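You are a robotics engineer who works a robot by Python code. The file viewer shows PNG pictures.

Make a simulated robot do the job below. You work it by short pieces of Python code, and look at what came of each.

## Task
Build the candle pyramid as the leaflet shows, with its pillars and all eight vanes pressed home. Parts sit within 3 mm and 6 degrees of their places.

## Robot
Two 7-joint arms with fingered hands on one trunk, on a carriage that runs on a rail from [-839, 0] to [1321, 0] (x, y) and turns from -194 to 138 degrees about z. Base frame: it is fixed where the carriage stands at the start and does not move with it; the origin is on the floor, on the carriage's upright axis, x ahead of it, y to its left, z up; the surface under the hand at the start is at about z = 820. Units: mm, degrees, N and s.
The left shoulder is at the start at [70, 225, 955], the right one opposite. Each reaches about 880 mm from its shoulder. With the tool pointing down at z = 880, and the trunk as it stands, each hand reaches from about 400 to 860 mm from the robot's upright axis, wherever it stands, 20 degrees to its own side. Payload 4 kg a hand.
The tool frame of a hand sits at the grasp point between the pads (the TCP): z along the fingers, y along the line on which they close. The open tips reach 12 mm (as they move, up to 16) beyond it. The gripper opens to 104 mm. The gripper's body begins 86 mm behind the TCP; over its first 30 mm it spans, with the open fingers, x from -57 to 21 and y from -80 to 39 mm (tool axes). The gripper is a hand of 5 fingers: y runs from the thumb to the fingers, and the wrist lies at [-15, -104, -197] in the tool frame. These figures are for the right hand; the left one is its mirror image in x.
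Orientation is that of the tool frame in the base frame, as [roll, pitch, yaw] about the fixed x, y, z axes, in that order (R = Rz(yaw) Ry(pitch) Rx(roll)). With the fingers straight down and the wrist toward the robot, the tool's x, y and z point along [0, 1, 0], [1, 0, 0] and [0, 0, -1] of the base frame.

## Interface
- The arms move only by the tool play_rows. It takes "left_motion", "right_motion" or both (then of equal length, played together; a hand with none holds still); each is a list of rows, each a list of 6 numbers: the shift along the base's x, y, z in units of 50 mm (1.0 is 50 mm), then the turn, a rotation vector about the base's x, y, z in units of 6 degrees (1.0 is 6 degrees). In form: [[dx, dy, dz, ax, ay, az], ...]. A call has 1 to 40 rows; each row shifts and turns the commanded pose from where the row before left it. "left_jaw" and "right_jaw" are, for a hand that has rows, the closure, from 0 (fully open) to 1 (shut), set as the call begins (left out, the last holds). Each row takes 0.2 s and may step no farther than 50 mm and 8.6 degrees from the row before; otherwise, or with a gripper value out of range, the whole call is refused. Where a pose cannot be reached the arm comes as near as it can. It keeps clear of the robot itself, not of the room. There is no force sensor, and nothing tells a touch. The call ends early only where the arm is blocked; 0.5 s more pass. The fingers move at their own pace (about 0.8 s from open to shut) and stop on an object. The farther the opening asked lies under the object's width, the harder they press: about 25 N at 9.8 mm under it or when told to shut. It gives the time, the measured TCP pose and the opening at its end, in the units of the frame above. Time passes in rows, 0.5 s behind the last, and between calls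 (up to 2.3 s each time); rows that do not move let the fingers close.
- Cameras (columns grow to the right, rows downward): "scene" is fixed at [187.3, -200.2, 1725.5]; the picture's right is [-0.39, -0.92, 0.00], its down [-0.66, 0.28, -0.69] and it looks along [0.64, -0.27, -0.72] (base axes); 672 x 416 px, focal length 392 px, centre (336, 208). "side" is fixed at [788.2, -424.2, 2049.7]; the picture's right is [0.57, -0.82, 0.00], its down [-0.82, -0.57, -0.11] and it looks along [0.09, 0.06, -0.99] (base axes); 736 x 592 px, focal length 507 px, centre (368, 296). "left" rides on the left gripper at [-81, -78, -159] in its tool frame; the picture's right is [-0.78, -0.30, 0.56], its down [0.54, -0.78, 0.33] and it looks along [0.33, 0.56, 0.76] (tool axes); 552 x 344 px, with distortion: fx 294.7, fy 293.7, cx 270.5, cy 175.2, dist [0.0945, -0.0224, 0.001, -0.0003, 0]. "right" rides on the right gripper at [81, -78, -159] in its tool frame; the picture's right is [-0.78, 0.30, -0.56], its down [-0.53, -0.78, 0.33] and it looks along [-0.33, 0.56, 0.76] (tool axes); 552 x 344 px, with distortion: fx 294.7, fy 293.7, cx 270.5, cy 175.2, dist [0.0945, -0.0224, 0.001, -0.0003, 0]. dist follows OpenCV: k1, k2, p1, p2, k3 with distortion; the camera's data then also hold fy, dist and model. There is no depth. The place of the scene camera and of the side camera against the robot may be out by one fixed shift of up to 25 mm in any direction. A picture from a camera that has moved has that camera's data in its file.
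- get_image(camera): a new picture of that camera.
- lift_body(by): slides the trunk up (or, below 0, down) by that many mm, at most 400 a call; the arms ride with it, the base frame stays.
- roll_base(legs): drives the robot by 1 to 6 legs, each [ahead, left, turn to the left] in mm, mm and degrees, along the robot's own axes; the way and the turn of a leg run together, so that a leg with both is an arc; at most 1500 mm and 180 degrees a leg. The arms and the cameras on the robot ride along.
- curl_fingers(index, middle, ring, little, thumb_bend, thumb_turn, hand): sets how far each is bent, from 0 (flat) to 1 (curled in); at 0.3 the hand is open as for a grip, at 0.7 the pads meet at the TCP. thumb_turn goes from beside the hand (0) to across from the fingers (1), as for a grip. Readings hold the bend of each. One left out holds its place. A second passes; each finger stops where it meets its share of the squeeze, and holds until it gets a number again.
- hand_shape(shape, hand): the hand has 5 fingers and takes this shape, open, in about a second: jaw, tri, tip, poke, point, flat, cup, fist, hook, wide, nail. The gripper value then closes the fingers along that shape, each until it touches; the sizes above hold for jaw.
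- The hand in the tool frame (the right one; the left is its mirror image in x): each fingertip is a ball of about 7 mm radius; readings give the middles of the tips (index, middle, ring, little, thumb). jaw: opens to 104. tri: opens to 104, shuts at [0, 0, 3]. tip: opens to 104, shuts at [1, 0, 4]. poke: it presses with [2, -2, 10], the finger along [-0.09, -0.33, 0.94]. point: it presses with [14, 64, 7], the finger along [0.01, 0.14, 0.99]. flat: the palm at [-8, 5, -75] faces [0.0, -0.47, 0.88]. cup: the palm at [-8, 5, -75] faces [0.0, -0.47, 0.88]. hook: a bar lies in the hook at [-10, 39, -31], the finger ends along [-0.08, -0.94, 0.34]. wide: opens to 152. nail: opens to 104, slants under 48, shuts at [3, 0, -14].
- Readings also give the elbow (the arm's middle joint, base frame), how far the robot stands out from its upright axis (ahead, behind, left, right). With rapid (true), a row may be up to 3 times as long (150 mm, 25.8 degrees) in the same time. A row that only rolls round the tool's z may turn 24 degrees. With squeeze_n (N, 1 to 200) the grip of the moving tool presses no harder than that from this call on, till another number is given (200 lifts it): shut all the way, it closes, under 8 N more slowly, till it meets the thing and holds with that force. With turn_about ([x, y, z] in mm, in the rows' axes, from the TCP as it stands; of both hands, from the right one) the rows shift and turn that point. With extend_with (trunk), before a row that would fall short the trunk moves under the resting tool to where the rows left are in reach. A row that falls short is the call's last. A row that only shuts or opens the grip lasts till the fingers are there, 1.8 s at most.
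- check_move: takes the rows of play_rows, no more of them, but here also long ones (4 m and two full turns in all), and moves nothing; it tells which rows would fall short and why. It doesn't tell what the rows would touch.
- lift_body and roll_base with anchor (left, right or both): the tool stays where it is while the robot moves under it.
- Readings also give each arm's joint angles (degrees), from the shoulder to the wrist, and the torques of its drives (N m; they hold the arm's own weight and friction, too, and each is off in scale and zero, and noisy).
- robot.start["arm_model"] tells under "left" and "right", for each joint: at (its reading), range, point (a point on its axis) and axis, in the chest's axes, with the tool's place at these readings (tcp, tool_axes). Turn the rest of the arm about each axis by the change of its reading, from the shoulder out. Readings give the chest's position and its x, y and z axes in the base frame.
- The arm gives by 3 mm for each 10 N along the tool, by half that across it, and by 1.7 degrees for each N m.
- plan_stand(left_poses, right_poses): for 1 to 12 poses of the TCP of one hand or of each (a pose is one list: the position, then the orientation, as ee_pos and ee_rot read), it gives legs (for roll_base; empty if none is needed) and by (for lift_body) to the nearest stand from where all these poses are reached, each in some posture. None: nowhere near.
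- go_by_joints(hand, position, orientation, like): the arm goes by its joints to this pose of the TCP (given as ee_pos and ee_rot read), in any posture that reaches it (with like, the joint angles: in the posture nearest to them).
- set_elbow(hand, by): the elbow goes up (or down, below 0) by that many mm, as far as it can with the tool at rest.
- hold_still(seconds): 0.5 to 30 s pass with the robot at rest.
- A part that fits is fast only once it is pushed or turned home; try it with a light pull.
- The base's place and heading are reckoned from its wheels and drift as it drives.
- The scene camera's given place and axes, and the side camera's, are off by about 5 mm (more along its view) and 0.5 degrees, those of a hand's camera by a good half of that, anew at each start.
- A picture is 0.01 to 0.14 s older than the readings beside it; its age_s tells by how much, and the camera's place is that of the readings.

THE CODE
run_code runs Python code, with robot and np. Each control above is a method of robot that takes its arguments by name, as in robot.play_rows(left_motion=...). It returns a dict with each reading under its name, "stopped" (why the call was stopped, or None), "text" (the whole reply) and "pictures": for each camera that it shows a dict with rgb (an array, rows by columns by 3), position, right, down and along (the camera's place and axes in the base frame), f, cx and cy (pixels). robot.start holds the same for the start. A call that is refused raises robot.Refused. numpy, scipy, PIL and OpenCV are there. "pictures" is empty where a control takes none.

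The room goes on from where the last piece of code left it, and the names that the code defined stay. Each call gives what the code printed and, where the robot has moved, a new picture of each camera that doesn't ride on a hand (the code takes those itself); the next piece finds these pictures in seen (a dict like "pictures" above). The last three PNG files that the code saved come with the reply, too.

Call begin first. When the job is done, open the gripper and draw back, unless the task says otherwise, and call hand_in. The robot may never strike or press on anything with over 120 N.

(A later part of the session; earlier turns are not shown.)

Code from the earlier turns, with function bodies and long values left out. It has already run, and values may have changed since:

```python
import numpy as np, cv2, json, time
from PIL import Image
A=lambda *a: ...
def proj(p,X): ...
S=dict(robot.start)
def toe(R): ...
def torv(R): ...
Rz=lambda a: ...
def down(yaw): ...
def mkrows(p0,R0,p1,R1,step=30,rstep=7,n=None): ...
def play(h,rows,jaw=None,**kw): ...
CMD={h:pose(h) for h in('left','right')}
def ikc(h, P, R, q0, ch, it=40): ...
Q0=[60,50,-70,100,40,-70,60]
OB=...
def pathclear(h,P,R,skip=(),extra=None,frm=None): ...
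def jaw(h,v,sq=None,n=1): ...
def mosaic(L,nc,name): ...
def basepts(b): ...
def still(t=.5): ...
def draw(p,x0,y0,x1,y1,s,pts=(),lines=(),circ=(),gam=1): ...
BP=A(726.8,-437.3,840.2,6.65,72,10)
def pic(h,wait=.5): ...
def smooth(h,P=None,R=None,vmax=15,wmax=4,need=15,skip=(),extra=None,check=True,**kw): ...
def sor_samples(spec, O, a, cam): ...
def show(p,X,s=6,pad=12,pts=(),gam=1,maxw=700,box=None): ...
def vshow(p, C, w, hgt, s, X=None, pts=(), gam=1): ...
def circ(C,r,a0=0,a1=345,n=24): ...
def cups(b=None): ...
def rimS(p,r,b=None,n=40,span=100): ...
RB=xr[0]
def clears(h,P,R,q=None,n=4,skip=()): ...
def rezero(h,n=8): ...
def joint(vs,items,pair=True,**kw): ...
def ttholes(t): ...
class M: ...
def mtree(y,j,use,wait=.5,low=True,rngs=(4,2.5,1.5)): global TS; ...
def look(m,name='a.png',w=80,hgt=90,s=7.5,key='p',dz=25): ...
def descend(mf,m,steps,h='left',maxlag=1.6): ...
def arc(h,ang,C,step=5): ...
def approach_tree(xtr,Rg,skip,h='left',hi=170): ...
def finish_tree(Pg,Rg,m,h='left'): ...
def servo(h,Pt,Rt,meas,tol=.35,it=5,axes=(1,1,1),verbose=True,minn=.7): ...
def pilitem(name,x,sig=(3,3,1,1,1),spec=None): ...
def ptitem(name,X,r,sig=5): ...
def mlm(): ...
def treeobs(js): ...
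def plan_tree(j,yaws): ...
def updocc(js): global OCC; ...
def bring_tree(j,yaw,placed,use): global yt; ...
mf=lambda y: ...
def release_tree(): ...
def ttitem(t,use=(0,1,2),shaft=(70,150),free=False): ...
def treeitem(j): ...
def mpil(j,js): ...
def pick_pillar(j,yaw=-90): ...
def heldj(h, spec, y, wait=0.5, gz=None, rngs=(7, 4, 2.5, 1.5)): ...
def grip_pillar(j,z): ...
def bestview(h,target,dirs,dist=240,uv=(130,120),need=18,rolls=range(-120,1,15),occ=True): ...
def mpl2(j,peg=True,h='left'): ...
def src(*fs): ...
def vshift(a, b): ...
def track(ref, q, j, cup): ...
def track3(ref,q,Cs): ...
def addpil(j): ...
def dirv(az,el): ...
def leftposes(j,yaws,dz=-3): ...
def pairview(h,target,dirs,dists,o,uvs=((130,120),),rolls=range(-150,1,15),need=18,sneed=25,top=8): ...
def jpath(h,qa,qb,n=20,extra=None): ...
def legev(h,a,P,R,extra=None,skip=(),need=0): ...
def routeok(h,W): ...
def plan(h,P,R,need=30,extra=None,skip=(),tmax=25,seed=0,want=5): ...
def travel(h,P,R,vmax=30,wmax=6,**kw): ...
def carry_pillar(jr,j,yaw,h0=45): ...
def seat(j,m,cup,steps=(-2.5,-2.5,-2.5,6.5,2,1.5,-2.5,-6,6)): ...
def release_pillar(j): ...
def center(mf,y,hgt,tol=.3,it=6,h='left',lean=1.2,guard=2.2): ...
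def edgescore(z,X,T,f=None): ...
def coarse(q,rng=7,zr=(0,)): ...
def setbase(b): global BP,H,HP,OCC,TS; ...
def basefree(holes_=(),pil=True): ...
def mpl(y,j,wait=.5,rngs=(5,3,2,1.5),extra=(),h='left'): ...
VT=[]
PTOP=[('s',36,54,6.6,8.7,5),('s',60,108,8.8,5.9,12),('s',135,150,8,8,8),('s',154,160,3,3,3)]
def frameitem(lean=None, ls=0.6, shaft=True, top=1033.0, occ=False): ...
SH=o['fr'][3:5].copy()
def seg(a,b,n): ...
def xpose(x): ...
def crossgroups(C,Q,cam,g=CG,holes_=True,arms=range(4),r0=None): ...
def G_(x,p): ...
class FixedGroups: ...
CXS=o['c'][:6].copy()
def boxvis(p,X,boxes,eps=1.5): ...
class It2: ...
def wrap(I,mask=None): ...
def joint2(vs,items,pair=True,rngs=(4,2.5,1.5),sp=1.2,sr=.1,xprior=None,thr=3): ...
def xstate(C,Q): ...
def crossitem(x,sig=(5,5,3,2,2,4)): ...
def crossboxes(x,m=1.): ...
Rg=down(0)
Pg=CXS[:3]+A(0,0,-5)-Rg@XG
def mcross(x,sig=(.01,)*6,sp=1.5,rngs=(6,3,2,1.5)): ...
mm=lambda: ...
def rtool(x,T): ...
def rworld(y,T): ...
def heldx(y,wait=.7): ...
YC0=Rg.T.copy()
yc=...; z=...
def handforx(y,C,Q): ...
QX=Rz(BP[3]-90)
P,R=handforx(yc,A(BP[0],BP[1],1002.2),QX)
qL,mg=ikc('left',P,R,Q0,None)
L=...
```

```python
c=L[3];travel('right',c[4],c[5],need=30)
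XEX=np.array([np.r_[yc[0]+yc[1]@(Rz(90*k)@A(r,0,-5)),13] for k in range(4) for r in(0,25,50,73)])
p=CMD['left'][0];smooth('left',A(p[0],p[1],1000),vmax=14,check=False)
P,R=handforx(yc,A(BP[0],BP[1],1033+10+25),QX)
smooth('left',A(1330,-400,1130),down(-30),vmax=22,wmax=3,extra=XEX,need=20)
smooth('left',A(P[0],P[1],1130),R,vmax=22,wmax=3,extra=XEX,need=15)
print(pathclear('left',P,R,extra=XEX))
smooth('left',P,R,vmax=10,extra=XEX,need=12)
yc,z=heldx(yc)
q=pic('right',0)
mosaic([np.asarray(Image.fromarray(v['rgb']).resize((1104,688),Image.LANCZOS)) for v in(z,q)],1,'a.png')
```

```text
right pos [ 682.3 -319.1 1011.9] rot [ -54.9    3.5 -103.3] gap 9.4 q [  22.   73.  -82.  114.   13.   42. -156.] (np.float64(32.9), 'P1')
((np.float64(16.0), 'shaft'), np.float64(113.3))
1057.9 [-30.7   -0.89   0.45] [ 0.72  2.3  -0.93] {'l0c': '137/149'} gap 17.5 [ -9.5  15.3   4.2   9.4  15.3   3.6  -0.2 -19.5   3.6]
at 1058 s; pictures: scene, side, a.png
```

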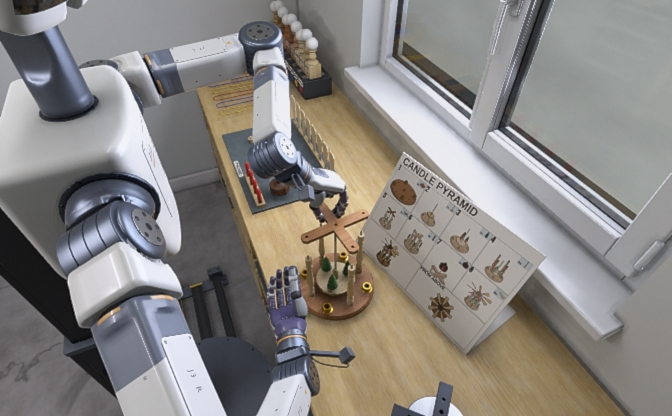

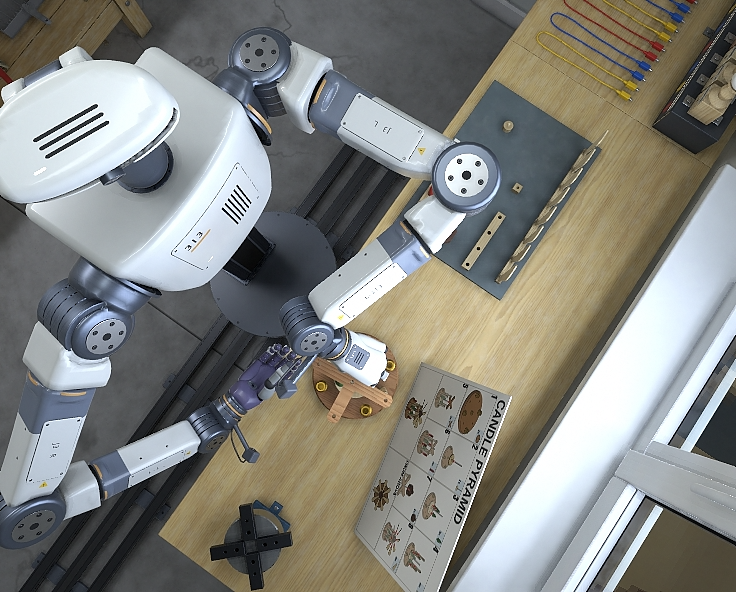

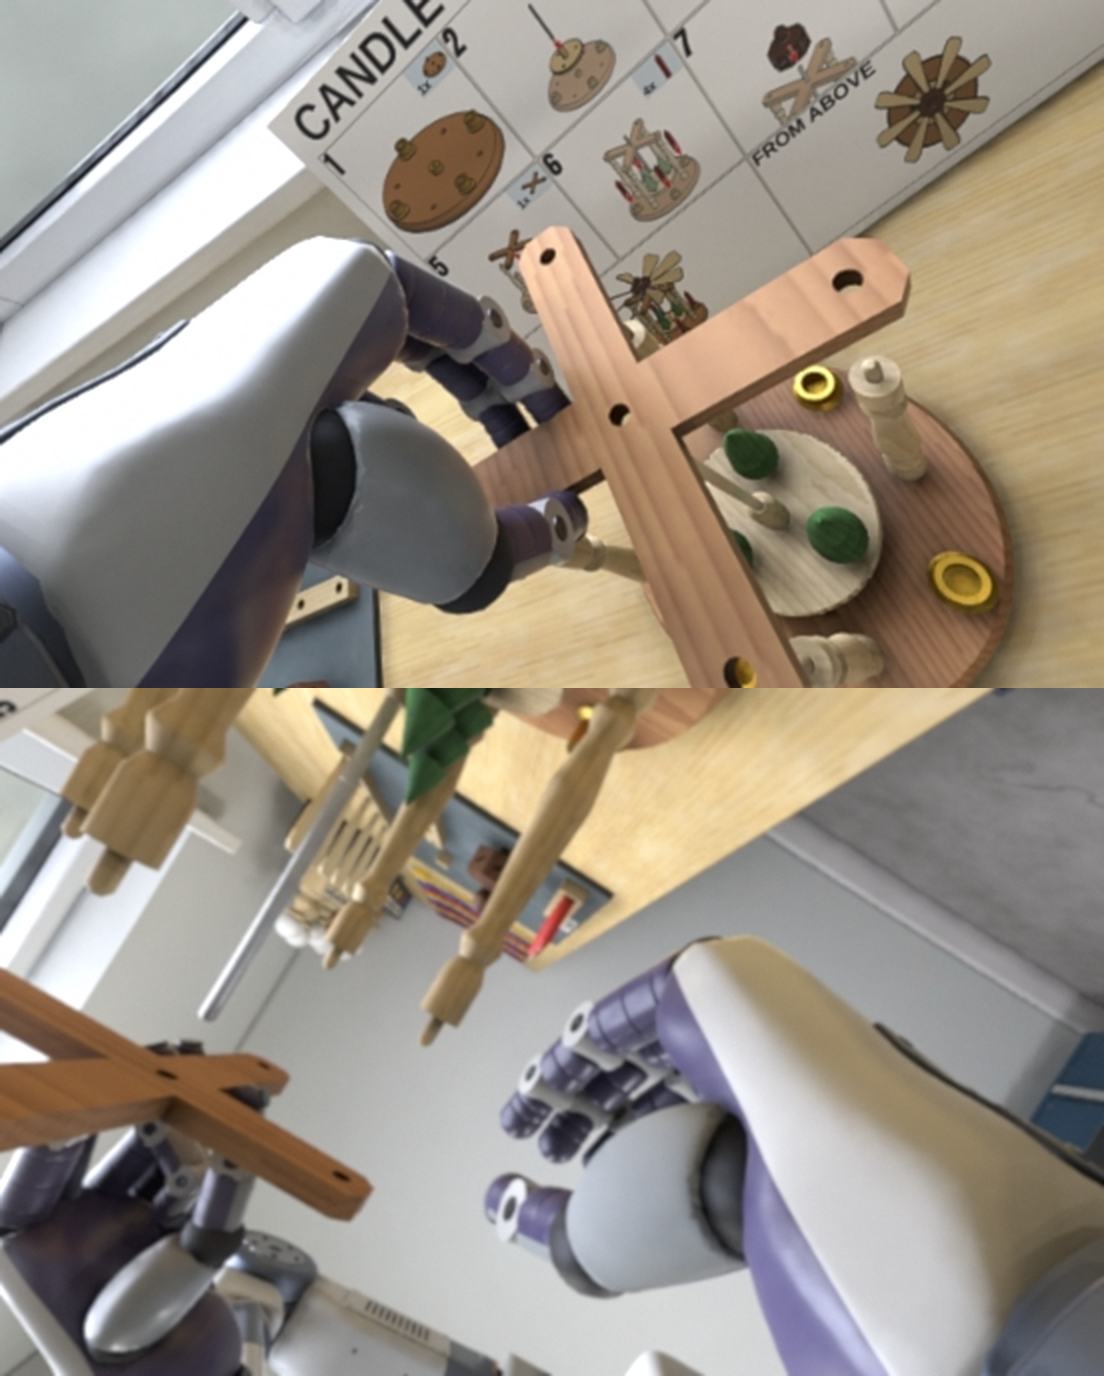

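```python
PL=np.zeros(8);STOP=1033.
def frameitem2(mask=None,shsig=3.,topsig=1.5,bsig=(2,2,.6),low=True):
    x0=np.r_[BP[[0,1,3]],SH[:2],STOP]
    def B(x): b=BP.copy();b[[0,1,3]]=x[:3];return b
    def G(x,p):
        b=B(x);cam=p['position'];g=([circ(c,6.96,0,340,18) for c in cups(b)]+[rimS(p,RB,b)]) if low else [];hp=basepts(b);a=A(0,0,1.)
        for j in range(4): g+=[sor_samples([e],hp[j],a,cam) for e in PTOP+[('c',152,8,100,260,6) if p['cam']=='left' else ('c',152,8,35,70,2)]]
        a=A(x[3]/100,x[4]/100,1);a/=np.linalg.norm(a);O=A(b[0],b[1],842.);T=x[5]-842
        g+=[sor_samples([e],O,a,cam) for e in(('s',60,120,3,3,12),('s',125,160,3,3,8),('s',163,T-3,3,3,8))]
        g+=[sor_samples([('s',33,48,8,8,5)],O,a,cam)]
        if abs(cam[2]-x[5])<90: d=cam-O;u=np.cross(d,a);u/=np.linalg.norm(u);g.append(seg(O+a*T-u*1.2,O+a*T+u*1.2,3))
        return g
    return It2('fr',x0,G,prior=lambda x:(x-x0)/np.r_[bsig,shsig,shsig,topsig],mask=mask,sig=.3,gate=.4)
def shaftat(f,z): return A(f[0]+f[3]/100*(z-842),f[1]+f[4]/100*(z-842),z)
def mx(y,wait=.6,rngs=(5,3,2,1.5)):
    global SH,STOP
    still(wait);vs=[pic(c,0) for c in('right','left')];x0=rworld(y,vs[1]['T'])
    vs,o=joint2(vs,[frameitem2(lambda z,X,s:boxvis(z,X,crossboxes(s['c'],1.5),.5)),crossitem(x0,(3,3,3,2,2,2))],rngs=rngs,sp=1.2,sr=.15)
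    m=M();m.x=o['c'];m.vs=vs;m.o=o;m.T=vs[1]['T'];m.y=rtool(m.x,m.T);f=m.f=o['fr'];C,Q=xpose(m.x);bot=C+Q@A(0,0,-10)
    m.es=bot-shaftat(f,min(f[5],bot[2]));m.es[2]=bot[2]-f[5];m.eb=bot-A(f[0],f[1],992.2);m.dyaw=(m.x[5]-f[2]+45)%90-45
    b=BP.copy();b[[0,1,3]]=f[:3];hp=basepts(b)[:4]
    hs=A([C+Q@Rz(90*k)@A(72,0,-10) for k in range(4)]);m.eh=A([hs[np.argmin(np.linalg.norm(hs[:,:2]-h_[:2],axis=1))]-A(h_[0],h_[1],992.2) for h_ in hp])
    print('shaft',m.es,'axis',m.eb,'tilt',m.x[3:5],'dyaw %.2f'%m.dyaw,'fr',f,o['inl'],'y',m.y[0],torv(m.y[1]@YC0.T));return m
def lookx(m,C=None,w=170,hgt=90,s=6):
    C=A(BP[0],BP[1],1020) if C is None else C
    a=vshow(m.vs[0],C,w,hgt,s,np.vstack(list(m.o['X'][0].values())));b=show(m.vs[1],np.vstack(list(m.o['X'][1].values())),pad=10,maxw=800)
    mosaic([a,b],2,'a.png')
m=mx(yc);print(m.o['D'],m.o['sd']);lookx(m)
```

```text
shaft [-1.67 -0.48 23.48] axis [-1.11 -0.15 66.13] tilt [ 0.2  -0.36] dyaw -0.10 fr [ 725.25 -441.11    6.85    0.29    0.17 1034.85] {'r0fr': '162/214', 'l1fr': '145/208', 'r0c': '97/117', 'l1c': '133/152'} y [-30.78  -0.75   0.3 ] [ 0.71  2.4  -1.27]
[[ 1.    0.48  0.46 -0.12 -0.1   0.09]
 [-0.66 -0.43  0.52 -0.15  0.01 -0.04]] {'fr': array([0.76, 0.76, 0.11, 0.12, 0.06, 0.23]), 'c': array([0.76, 0.76, 0.17, 0.05, 0.07, 0.11])}
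at 1059 s; pictures: scene, side
```

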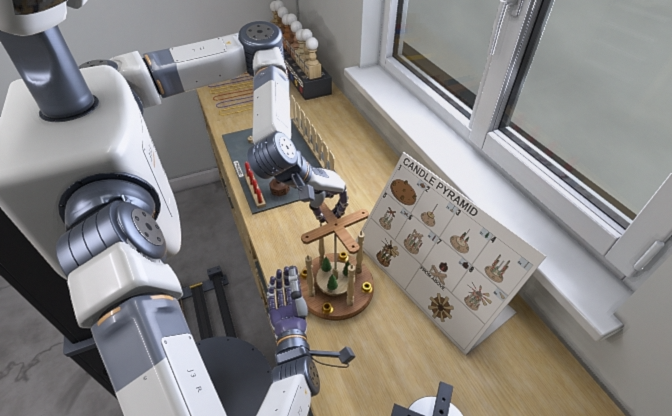

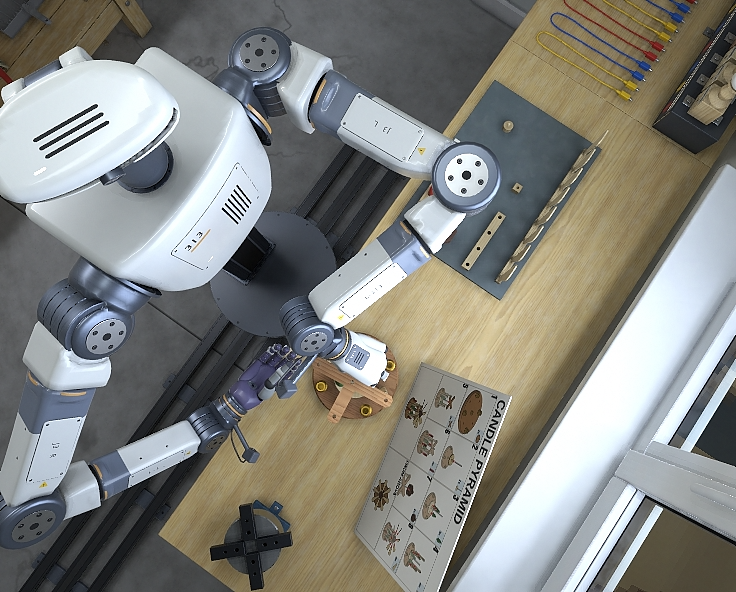

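```python
def corrx(m,d,rot=True,vmax=4):
    # shift the cross by d, levelling it and squaring its yaw about its middle
    C,Q=xpose(m.x);W=Rz(m.x[5]-m.dyaw)@Q.T if rot else np.eye(3);bot=C+Q@A(0,0,-10);Pn=bot+d+W@(m.T[0]-bot);dd=Pn-m.T[0]
    if np.linalg.norm(dd)>4: smooth('left',CMD['left'][0]+dd,W@CMD['left'][1],vmax=vmax,check=False)
    else: p0,R0=CMD['left'];play('left',mkrows(p0,R0,p0+dd,W@R0,n=2))
STOP=m.f[5];SH=m.f[3:5].copy()
corrx(m,-(m.es-A(0,0,8)));m=mx(m.y)
for k in range(5):
    e=m.es-A(0,0,2.)
    if np.linalg.norm(e[:2])<.35 and abs(e[2])<1: break
    corrx(m,-e*(1 if np.linalg.norm(e)>1.5 else .7),rot=np.linalg.norm(np.r_[m.x[3:5],m.dyaw])>.6);m=mx(m.y)
lookx(m,A(BP[0],BP[1],1033),60,50,12)
```

```text
shaft [ 1.89 -2.81  7.26] axis [ 0.36  0.59 49.91] tilt [ 0.43 -0.57] dyaw -1.34 fr [ 725.36 -441.31    6.9    -0.79    1.76 1034.85] {'r0fr': '137/213', 'l1fr': '124/187', 'r0c': '105/139', 'l1c': '131/149'} y [-30.73  -1.33   0.41] [ 0.93  2.57 -0.06]
shaft [-2.3   3.67  2.07] axis [-1.42  3.88 44.72] tilt [-0.02  0.21] dyaw 0.30 fr [ 725.44 -441.2     6.89    0.46    0.11 1034.85] {'r0fr': '160/212', 'l1fr': '107/177', 'r0c': '112/149', 'l1c': '140/149'} y [-30.75  -1.37   0.36] [ 0.92  2.56 -0.04]
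shaft [ 2.74 -4.29  1.8 ] axis [ 1.17 -0.86 45.22] tilt [-0.02 -0.01] dyaw 1.38 fr [ 725.08 -441.05    6.88   -0.81    1.77 1035.62] {'r0fr': '142/214', 'l1fr': '112/192', 'r0c': '109/144', 'l1c': '130/151'} y [-31.07  -0.76   0.58] [ 0.85  2.8  -1.08]
shaft [-2.62  3.9   2.32] axis [-1.81  4.1  44.96] tilt [-0.02 -0.06] dyaw -0.30 fr [ 725.2  -441.19    6.89    0.42    0.11 1034.84] {'r0fr': '164/214', 'l1fr': '103/170', 'r0c': '111/151', 'l1c': '135/151'} y [-31.08  -0.81   0.48] [ 0.86  2.77 -1.09]
shaft [ 2.41 -2.74  1.68] axis [ 0.91  0.6  44.66] tilt [-0.42  0.61] dyaw -1.80 fr [ 725.05 -441.57    6.86   -0.77    1.73 1035.17] {'r0fr': '134/212', 'l1fr': '123/178', 'r0c': '110/141', 'l1c': '137/152'} y [-30.57  -1.91  -0.04] [0.58 2.08 0.51]
shaft [-2.25  3.53  2.75] axis [-1.61  3.82 45.38] tilt [-0.5  -0.28] dyaw 0.53 fr [ 725.46 -441.38    6.91    0.33    0.15 1034.84] {'r0fr': '160/212', 'l1fr': '97/172', 'r0c': '108/145', 'l1c': '142/150'} y [-30.84  -1.79   0.21] [0.19 2.32 0.14]
at 1069 s; pictures: scene, side, a.png
```

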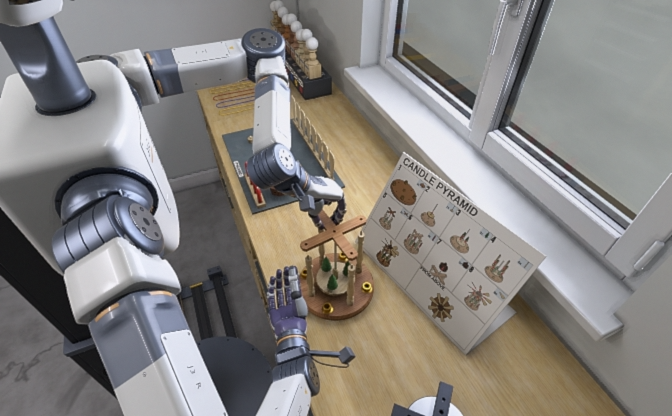

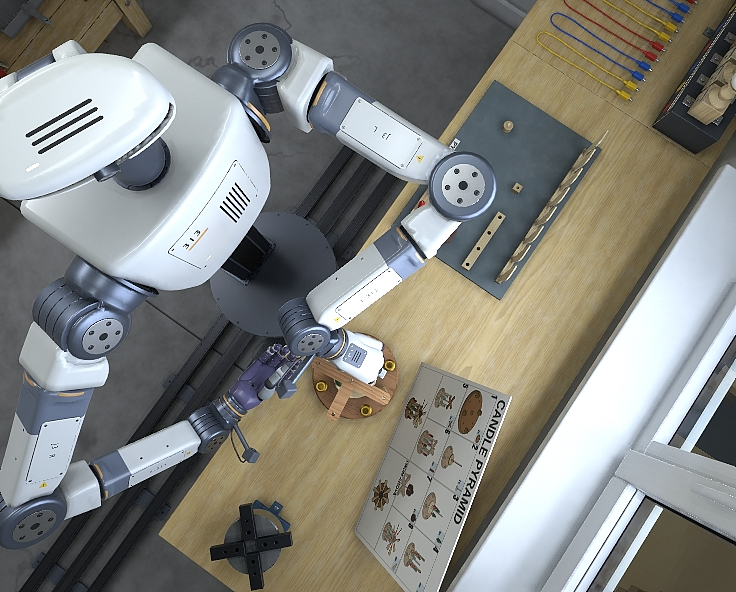

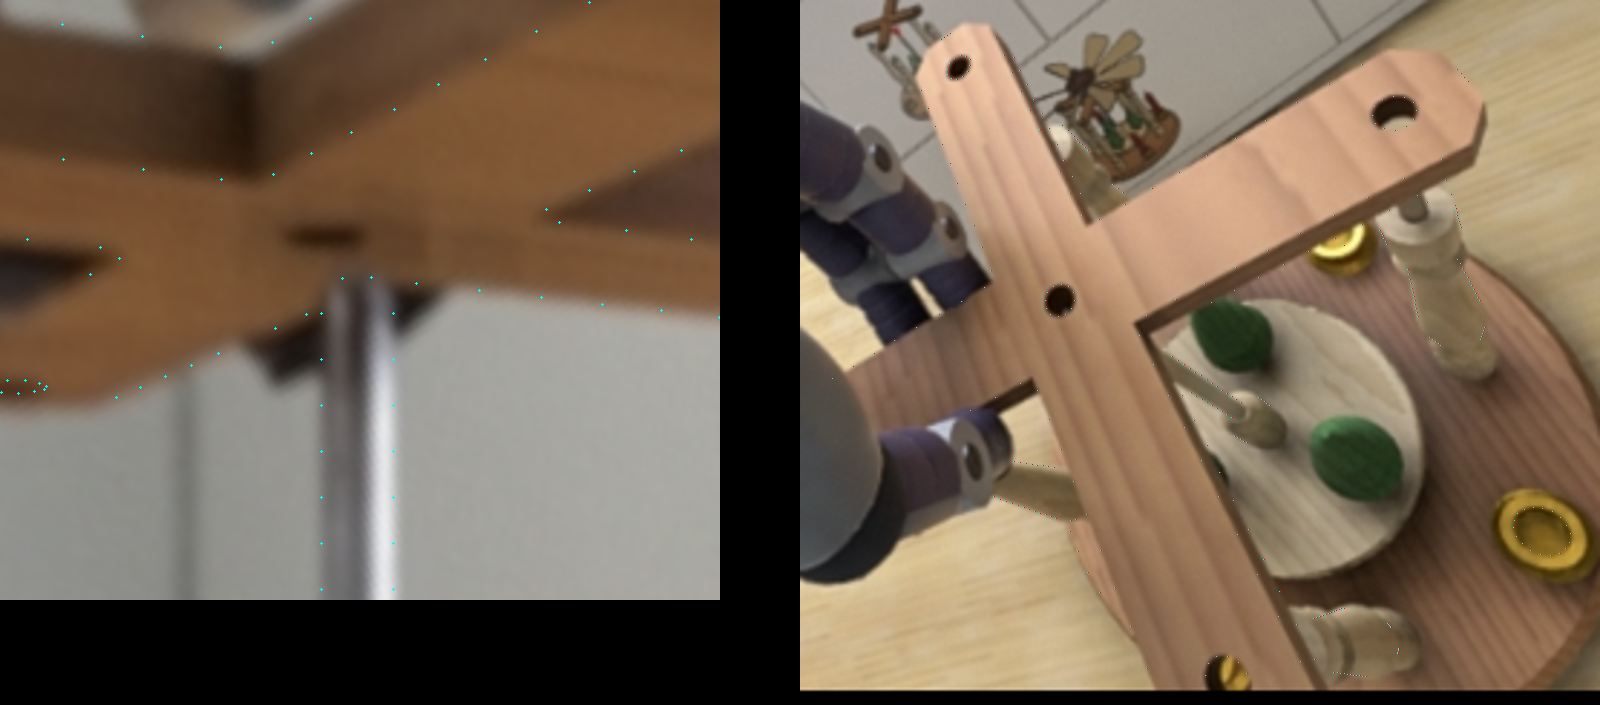

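```python
SH=A(0.,.15);STOP=1034.85
def capitem():
    I=frameitem2(shsig=1,topsig=.3);g0=I._g
    def G(x,p):
        g=g0(x,p);a=A(x[3]/100,x[4]/100,1);a/=np.linalg.norm(a)
        if p['cam']=='left': g.append(sor_samples([('c',x[5]-842-.8,2.9,90,270,8)],A(x[0],x[1],842.),a,p['position']))
        return g
    I._g=G;return I
zs,o=joint2(VT+[m.vs[0]],[capitem()],pair=False,rngs=(2.5,2,1.5,1.2),sp=1,sr=.15);print(o['fr'],o['sd'],o['inl'])
tip=shaftat(o['fr'],o['fr'][5]);ims=[]
for z in zs:
    u,v=proj(z,tip).round().astype(int);ims.append(draw(z,u-14,v-14,u+14,v+14,16,[tip],[circ(tip,3,0,340,18)[0],circ(tip-A(0,0,12),3,0,340,18)[0]]))
mosaic(ims,3,'b.png')
```

```text
[ 725.51 -441.38    6.94   -0.09    0.25 1034.83] {'fr': array([0.56, 0.56, 0.08, 0.03, 0.02, 0.15])} {'l0fr': '280/377', 'l1fr': '297/386', 'r2fr': '161/213'}
at 1069 s; pictures: b.png
```

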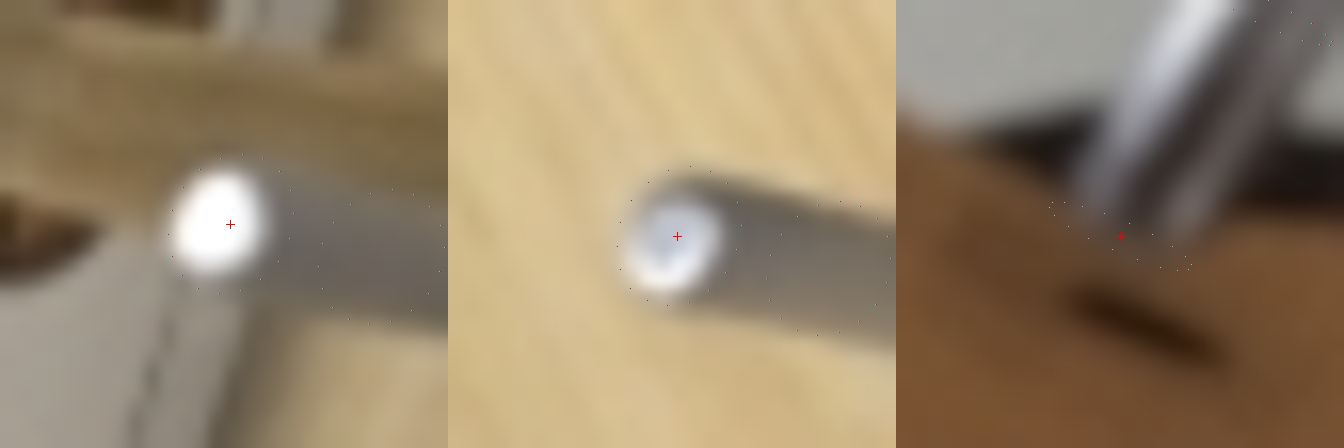

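```python
SH=o['fr'][3:5].copy();STOP=1034.83;b=BP.copy();b[[0,1,3]]=o['fr'][:3];setbase(b);SHS=[.02,.05]
def mx(y,wait=.6,rngs=(4,2.5,1.5)):
    still(wait);vs=[pic(c,0) for c in('right','left')];x0=rworld(y,vs[1]['T'])
    vs,o=joint2(vs,[frameitem2(lambda z,X,s:boxvis(z,X,crossboxes(s['c'],1.5),.5),shsig=SHS[0],topsig=SHS[1]),crossitem(x0,(3,3,3,2,2,2))],rngs=rngs,sp=1.2,sr=.15)
    m=M();m.x=o['c'];m.vs=vs;m.o=o;m.T=vs[1]['T'];m.y=rtool(m.x,m.T);f=m.f=o['fr'];C,Q=xpose(m.x);bot=C+Q@A(0,0,-10)
    m.es=bot-shaftat(f,min(f[5],bot[2]));m.es[2]=bot[2]-f[5];m.eb=bot-A(f[0],f[1],992.2);m.dyaw=(m.x[5]-f[2]+45)%90-45
    b=BP.copy();b[[0,1,3]]=f[:3];hp=basepts(b)[:4]
    hs=A([C+Q@Rz(90*k)@A(72,0,-10) for k in range(4)]);m.eh=A([hs[np.argmin(np.linalg.norm(hs[:,:2]-h_[:2],axis=1))]-A(h_[0],h_[1],992.2) for h_ in hp])
    print('shaft',m.es,'axis',m.eb,'tilt',m.x[3:5],'dyaw %.2f'%m.dyaw,'fr',f[:3],list(o['inl'].values()),'y',m.y[0],torv(m.y[1]@YC0.T));return m
m=mx(m.y)
for k in range(6):
    e=m.es-A(0,0,1.7)
    if np.linalg.norm(e[:2])<.35 and abs(e[2])<1: break
    corrx(m,-e*(1 if np.linalg.norm(e)>1.5 else .7),rot=np.linalg.norm(np.r_[m.x[3:5],m.dyaw*.5])>.9);m=mx(m.y)
lookx(m,A(BP[0],BP[1],1033),40,36,18)
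```

```text
shaft [-1.54  3.24  2.97] axis [-1.7   3.76 45.59] tilt [-0.49 -0.25] dyaw 0.51 fr [ 725.51 -441.4     6.94] ['160/213', '98/176', '101/145', '141/150'] y [-30.85  -1.82   0.17] [0.2  2.29 0.15]
shaft [ 0.56 -0.15  0.87] axis [ 0.41  0.37 43.5 ] tilt [-0.48 -0.12] dyaw 0.57 fr [ 725.09 -441.3     6.91] ['155/211', '92/174', '81/143', '136/149'] y [-30.84  -1.85   0.2 ] [0.19 2.24 0.15]
shaft [ 0.3  -0.3  -0.48] axis [ 0.14  0.21 42.15] tilt [-1.36 -0.39] dyaw 2.39 fr [ 725.02 -441.66    6.91] ['160/210', '95/183', '43/144', '135/150'] y [-31.37  -0.88   0.62] [-0.36  2.48 -1.71]
shaft [-1.   -0.88  4.  ] axis [-1.17 -0.37 46.62] tilt [0.4  0.32] dyaw -1.02 fr [ 725.25 -441.52    6.9 ] ['160/213', '99/184', '104/137', '139/151'] y [-31.29  -1.16   0.26] [-0.29  2.08 -0.8 ]
shaft [ 0.36 -0.25  1.26] axis [ 0.2   0.27 43.89] tilt [0.44 0.26] dyaw -0.98 fr [ 725.47 -441.21    6.86] ['155/209', '98/184', '105/144', '135/152'] y [-31.31  -1.19   0.18] [-0.24  2.11 -0.8 ]
shaft [ 0.67 -0.03  1.48] axis [ 0.51  0.49 44.11] tilt [1.68 0.14] dyaw -2.09 fr [ 725.59 -441.22    6.93] ['161/210', '100/180', '104/142', '134/149'] y [-30.89  -1.22   0.3 ] [0.98 2.32 0.24]
shaft [-0.1  -0.11  2.42] axis [-0.25  0.41 45.03] tilt [-0.13 -0.13] dyaw 1.36 fr [ 725.19 -441.37    6.92] ['164/214', '116/184', '103/142', '135/151'] y [-31.    -0.6    0.55] [ 0.67  2.57 -1.08]
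at 1078 s; pictures: scene, side, a.png
```

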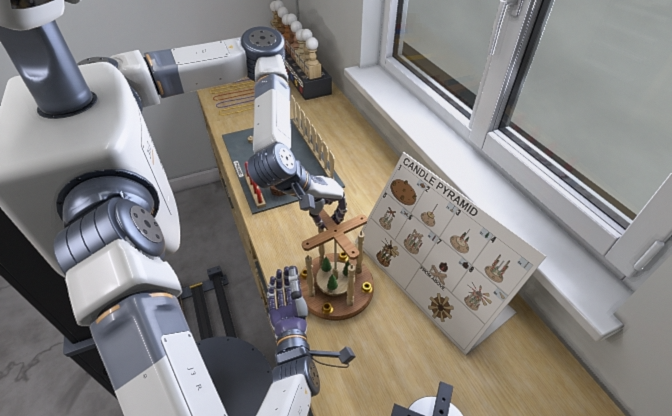

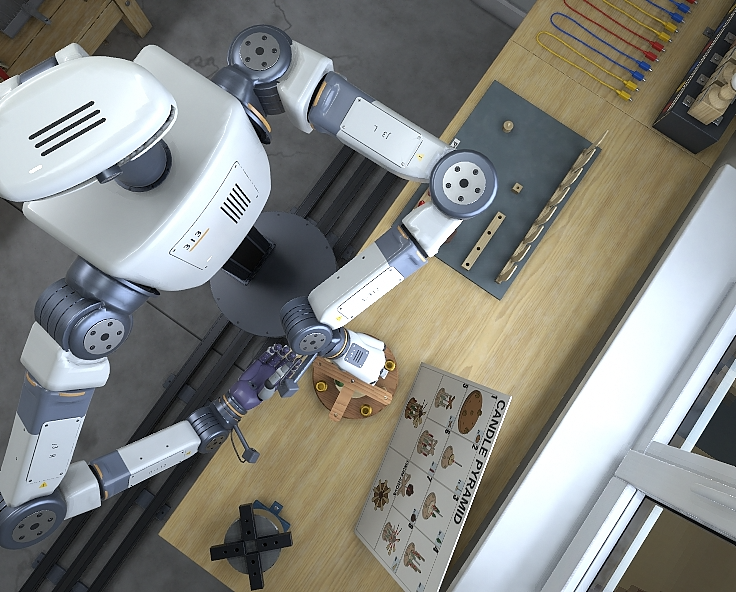

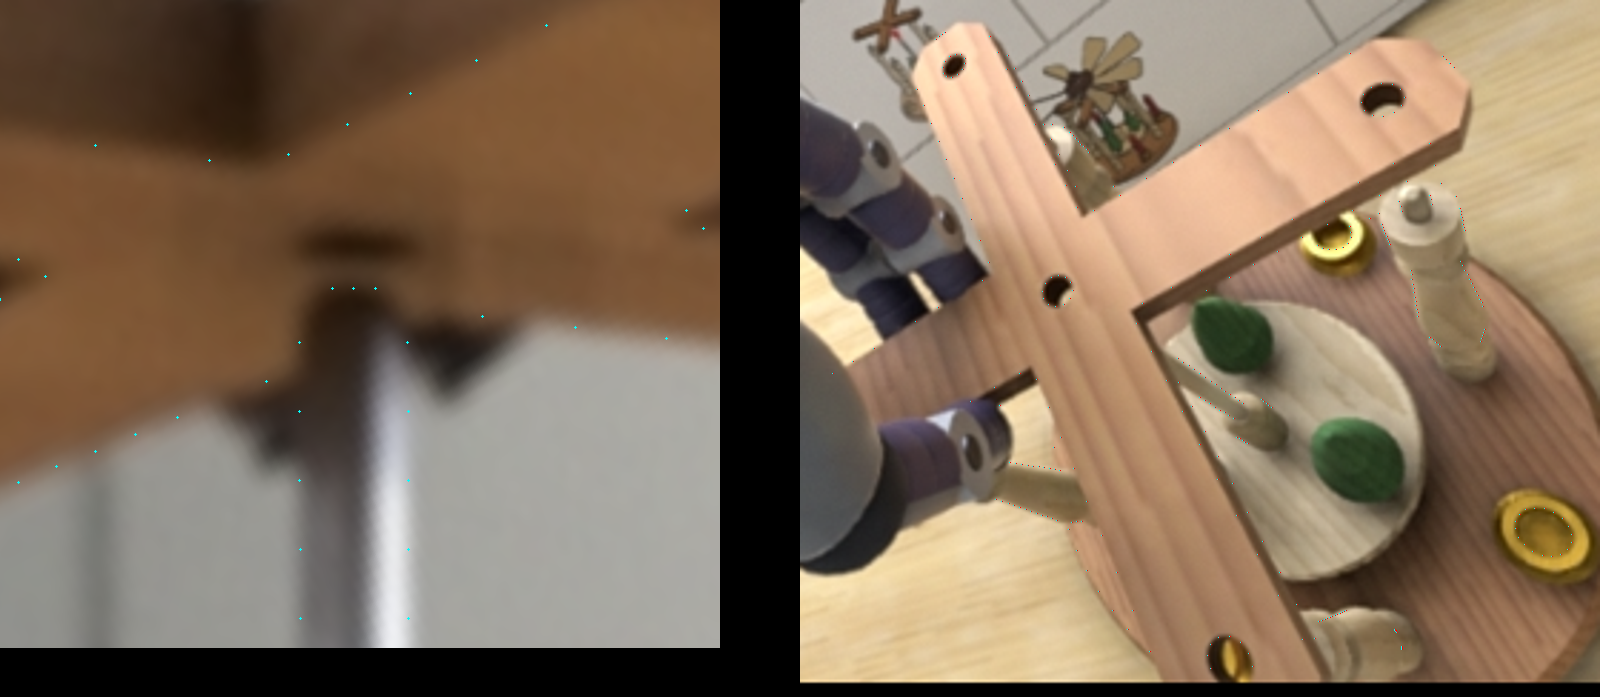

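```python
def descx(m,steps,maxlag=1.5):
    z0=m.eb[2];dz=0
    for d in steps:
        p0,R0=CMD['left'];play('left',mkrows(p0,R0,p0+A(0,0,-d),R0,n=max(2,int(d*.8))));dz+=d
        m=mx(m.y);m.lag=m.eb[2]-(z0-dz);print('   lag %.2f'%m.lag)
        if m.lag>maxlag:break
    return m
m=descx(m,[4,3,5,6])
lookx(m,A(BP[0],BP[1],1020),170,70,5)
```

```text
shaft [ 0.05 -0.04 -1.41] axis [-0.11  0.48 41.22] tilt [-0.12 -0.23] dyaw 1.36 fr [ 725.21 -441.34    6.92] ['159/209', '98/180', '99/145', '138/151'] y [-31.    -0.56   0.58] [ 0.7   2.64 -1.09]
   lag 0.19
shaft [ 0.04 -0.15 -5.04] axis [-0.11  0.35 37.59] tilt [-0.08 -0.22] dyaw 1.38 fr [ 725.36 -441.42    6.9 ] ['156/208', '105/174', '96/148', '139/151'] y [-30.98  -0.57   0.57] [ 0.72  2.63 -1.09]
   lag -0.44
shaft [ 0.5  -0.13 -9.97] axis [ 0.35  0.35 32.66] tilt [ 0.58 -0.37] dyaw 0.96 fr [ 725.05 -441.27    6.89] ['149/205', '90/165', '98/153', '138/150'] y [-30.61  -0.67   0.54] [ 1.38  2.9  -0.62]
   lag -0.38
shaft [ -0.33   0.51 -15.94] axis [-0.48  0.98 26.69] tilt [ 0.5  -0.34] dyaw 0.86 fr [ 725.24 -441.22    6.93] ['141/203', '83/154', '94/152', '134/150'] y [-30.6  -0.7   0.5] [ 1.35  2.84 -0.59]
   lag -0.34
at 1084 s; pictures: scene, side, a.png
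```

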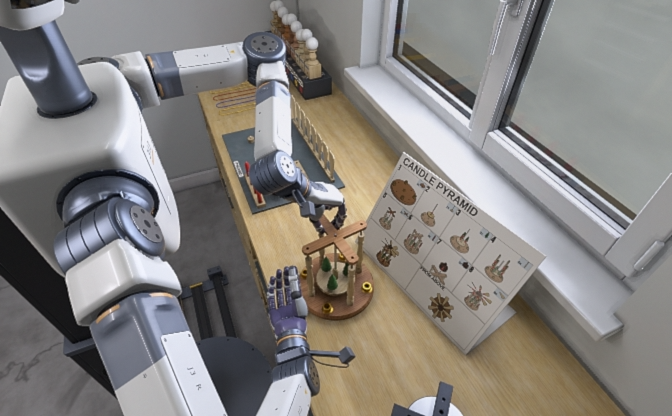

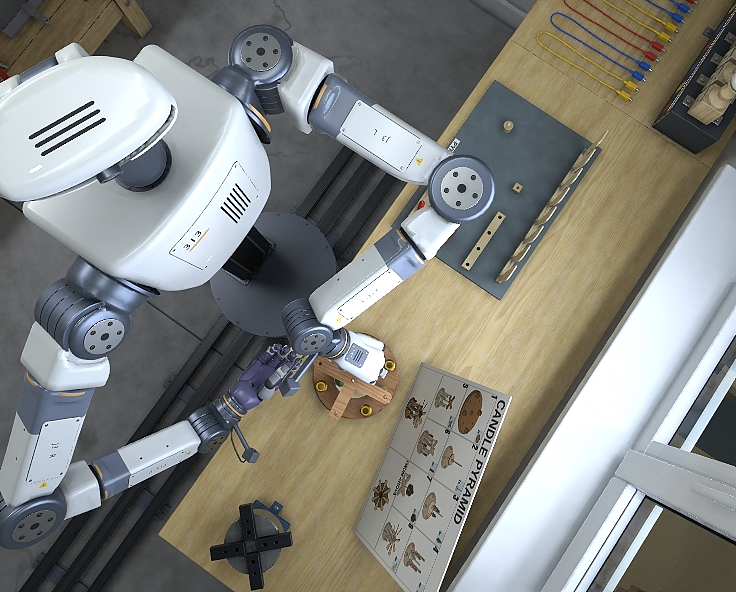

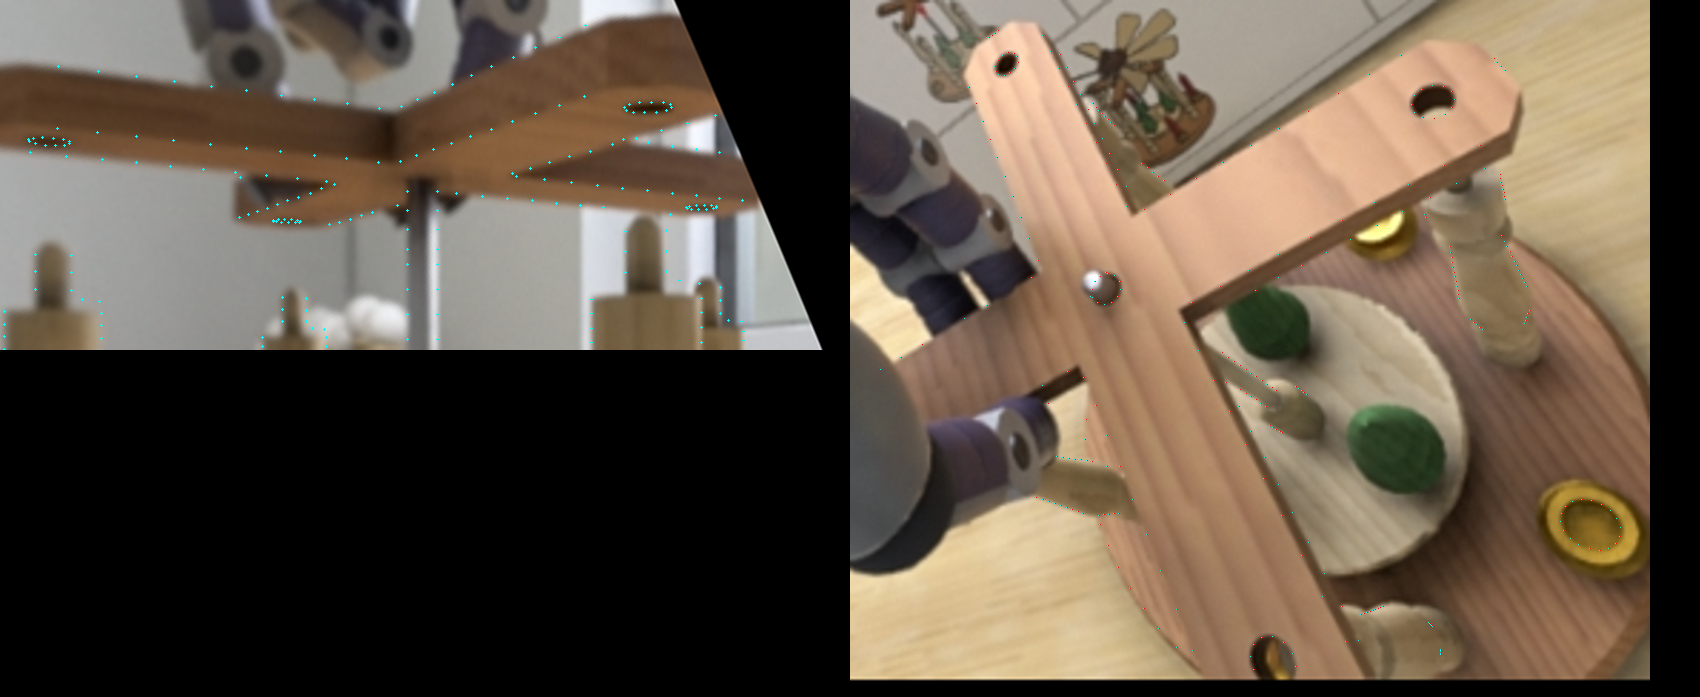

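```python
SHS[:]=[.5,.05]
corrx(m,-(m.eb-A(0,0,16)),vmax=3);m=mx(m.y)
for k in range(6):
    e=m.eb-A(0,0,15.5);err=np.linalg.norm(m.eh[:,:2],axis=1).max();print('   worst hole %.2f'%err,m.eh[:,2])
    if err<.9 and np.ptp(m.eh[:,2])<2.5: break
    corrx(m,-e*.7,rot=np.linalg.norm(np.r_[m.x[3:5],m.dyaw*1.5])>.6);m=mx(m.y)
if err<.9: m=descx(m,[4,3])
print(m.eh)
lookx(m,A(BP[0],BP[1],1010),170,70,5)
```

```text
shaft [  0.22   0.42 -26.67] axis [ 0.72  0.61 15.96] tilt [ 0.31 -0.16] dyaw -0.20 fr [ 725.03 -441.29    6.92] ['134/202', '80/145', '88/152', '126/149'] y [-30.62  -0.72   0.49] [ 1.48  2.89 -0.6 ]
   worst hole 1.16 [16.2  16.33 15.72 15.6 ]
shaft [ -0.25  -0.26 -27.23] axis [ 0.  -0.1 15.4] tilt [ 0.33 -0.23] dyaw -0.19 fr [ 725.56 -441.4     6.95] ['135/200', '87/144', '86/148', '126/150'] y [-30.64  -0.75   0.44] [ 1.54  2.9  -0.61]
   worst hole 0.34 [15.73 15.78 15.06 15.02]
shaft [ -0.38  -0.65 -30.32] axis [ 0.19 -1.1  12.31] tilt [ 0.07 -0.44] dyaw 1.02 fr [ 724.87 -440.99    6.89] ['127/203', '74/137', '81/98', '124/151'] y [-30.98  -0.18   0.57] [ 1.31  3.18 -1.76]
   lag 0.91
shaft [ -0.32  -0.58 -33.77] axis [ 0.59 -0.57  8.86] tilt [ 0.14 -0.15] dyaw -0.30 fr [ 724.98 -441.45    6.95] ['130/194', '77/136', '71/92', '130/148'] y [-30.89  -0.92   0.49] [ 1.35  3.   -0.46]
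   lag 0.46
[[ 0.64 -0.95  9.07]
 [ 0.97 -0.53  9.02]
 [ 0.55 -0.2   8.66]
 [ 0.21 -0.62  8.71]]
at 1090 s; pictures: scene, side, a.png
```

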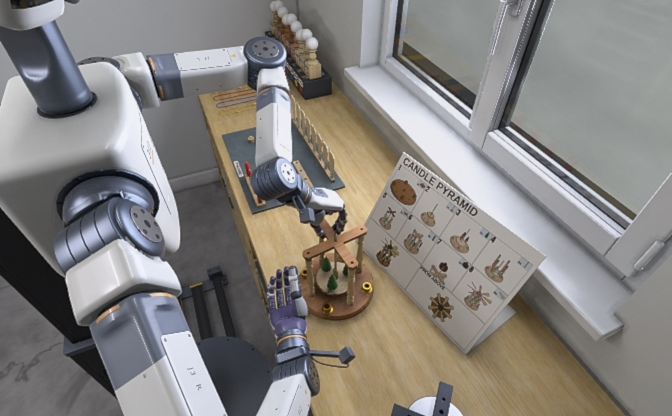

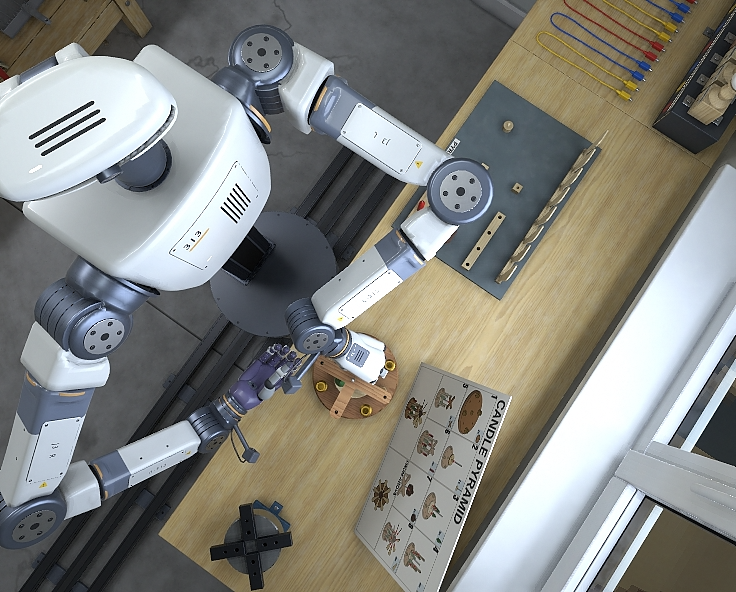

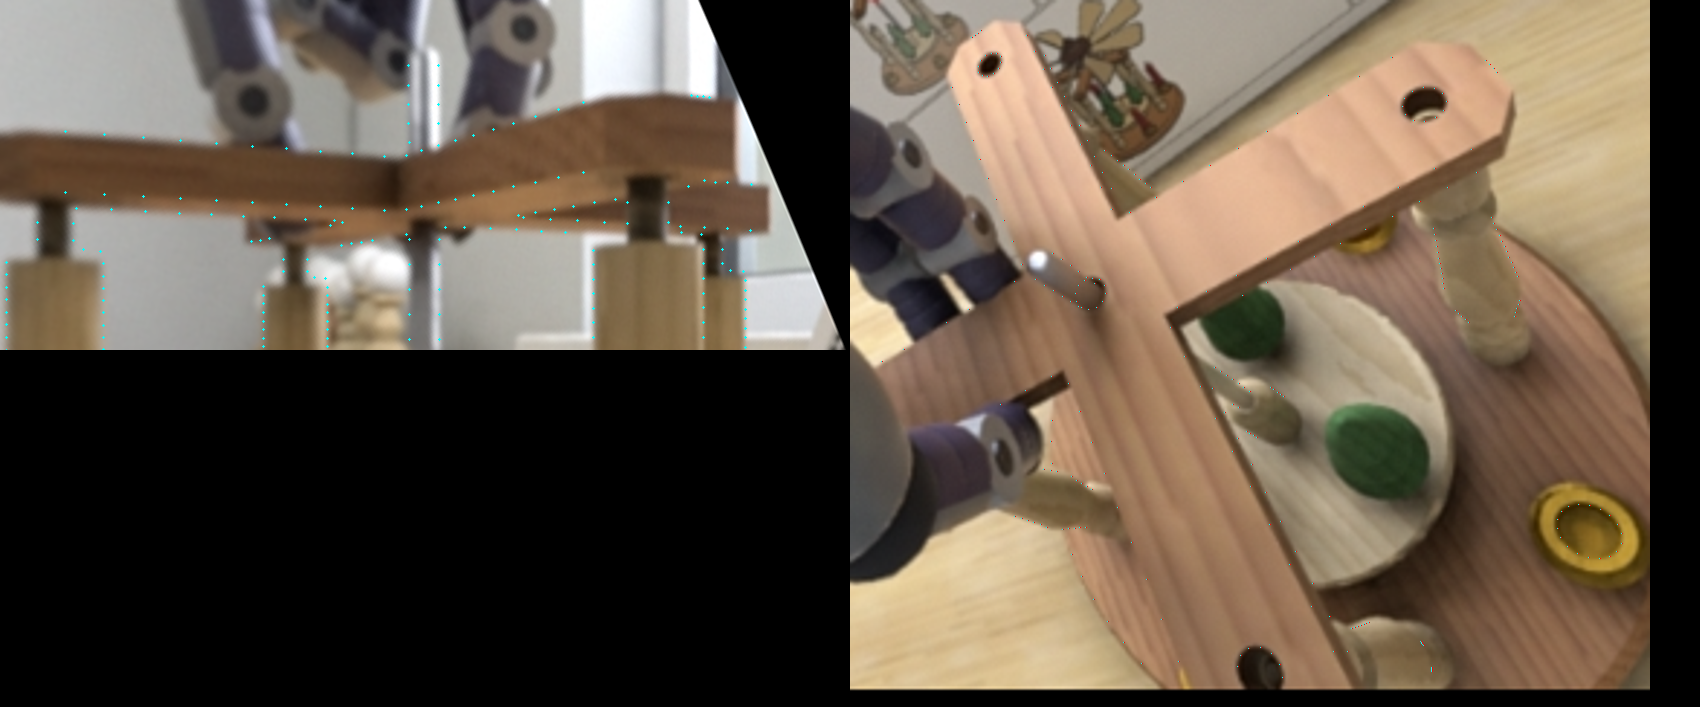

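```python
p0,R0=CMD['left'];play('left',mkrows(p0,R0,p0+A(-.4,.4,-3),R0,n=3));m=mx(m.y)
m=descx(m,[3,2.5,2],maxlag=1.2)
print(m.eh,CMD['left'][0],S['left_ee_pos'])
lookx(m,A(BP[0],BP[1],1000),170,70,5)
```

```text
shaft [ -0.55  -0.25 -36.21] axis [-0.03 -0.13  6.42] tilt [ 0.01 -0.31] dyaw -0.32 fr [ 725.03 -441.27    6.93] ['127/188', '74/132', '66/86', '129/147'] y [-30.85  -0.88   0.58] [ 1.27  2.97 -0.43]
shaft [ -0.65   0.51 -39.44] axis [0.19 0.48 3.19] tilt [ 0.06 -0.03] dyaw -0.07 fr [ 724.9  -441.46    6.91] ['127/181', '76/129', '65/85', '130/147'] y [-30.85  -0.78   0.5 ] [ 1.31  2.82 -0.64]
   lag -0.23
shaft [ -0.68   0.13 -42.32] axis [0.07 0.18 0.31] tilt [-0.28 -0.97] dyaw -0.13 fr [ 724.48 -440.89    6.94] ['123/172', '71/124', '53/81', '127/147'] y [-31.08  -0.98   0.95] [ 0.86  3.72 -0.6 ]
   lag -0.61
shaft [ -0.77  -0.03 -44.15] axis [-0.14  0.09 -1.52] tilt [-0.17 -0.08] dyaw -0.07 fr [ 724.94 -440.97    6.91] ['126/169', '78/124', '38/78', '119/147'] y [-31.08  -1.03   0.34] [ 1.04  2.88 -0.62]
   lag -0.44
[[-0.13  0.01 -1.44]
 [-0.06  0.1  -1.74]
 [-0.15  0.18 -1.6 ]
 [-0.22  0.09 -1.3 ]] [ 756.68 -438.51  998.99] [756.2, -436.7, 997.9]
at 1095 s; pictures: scene, side, a.png
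```

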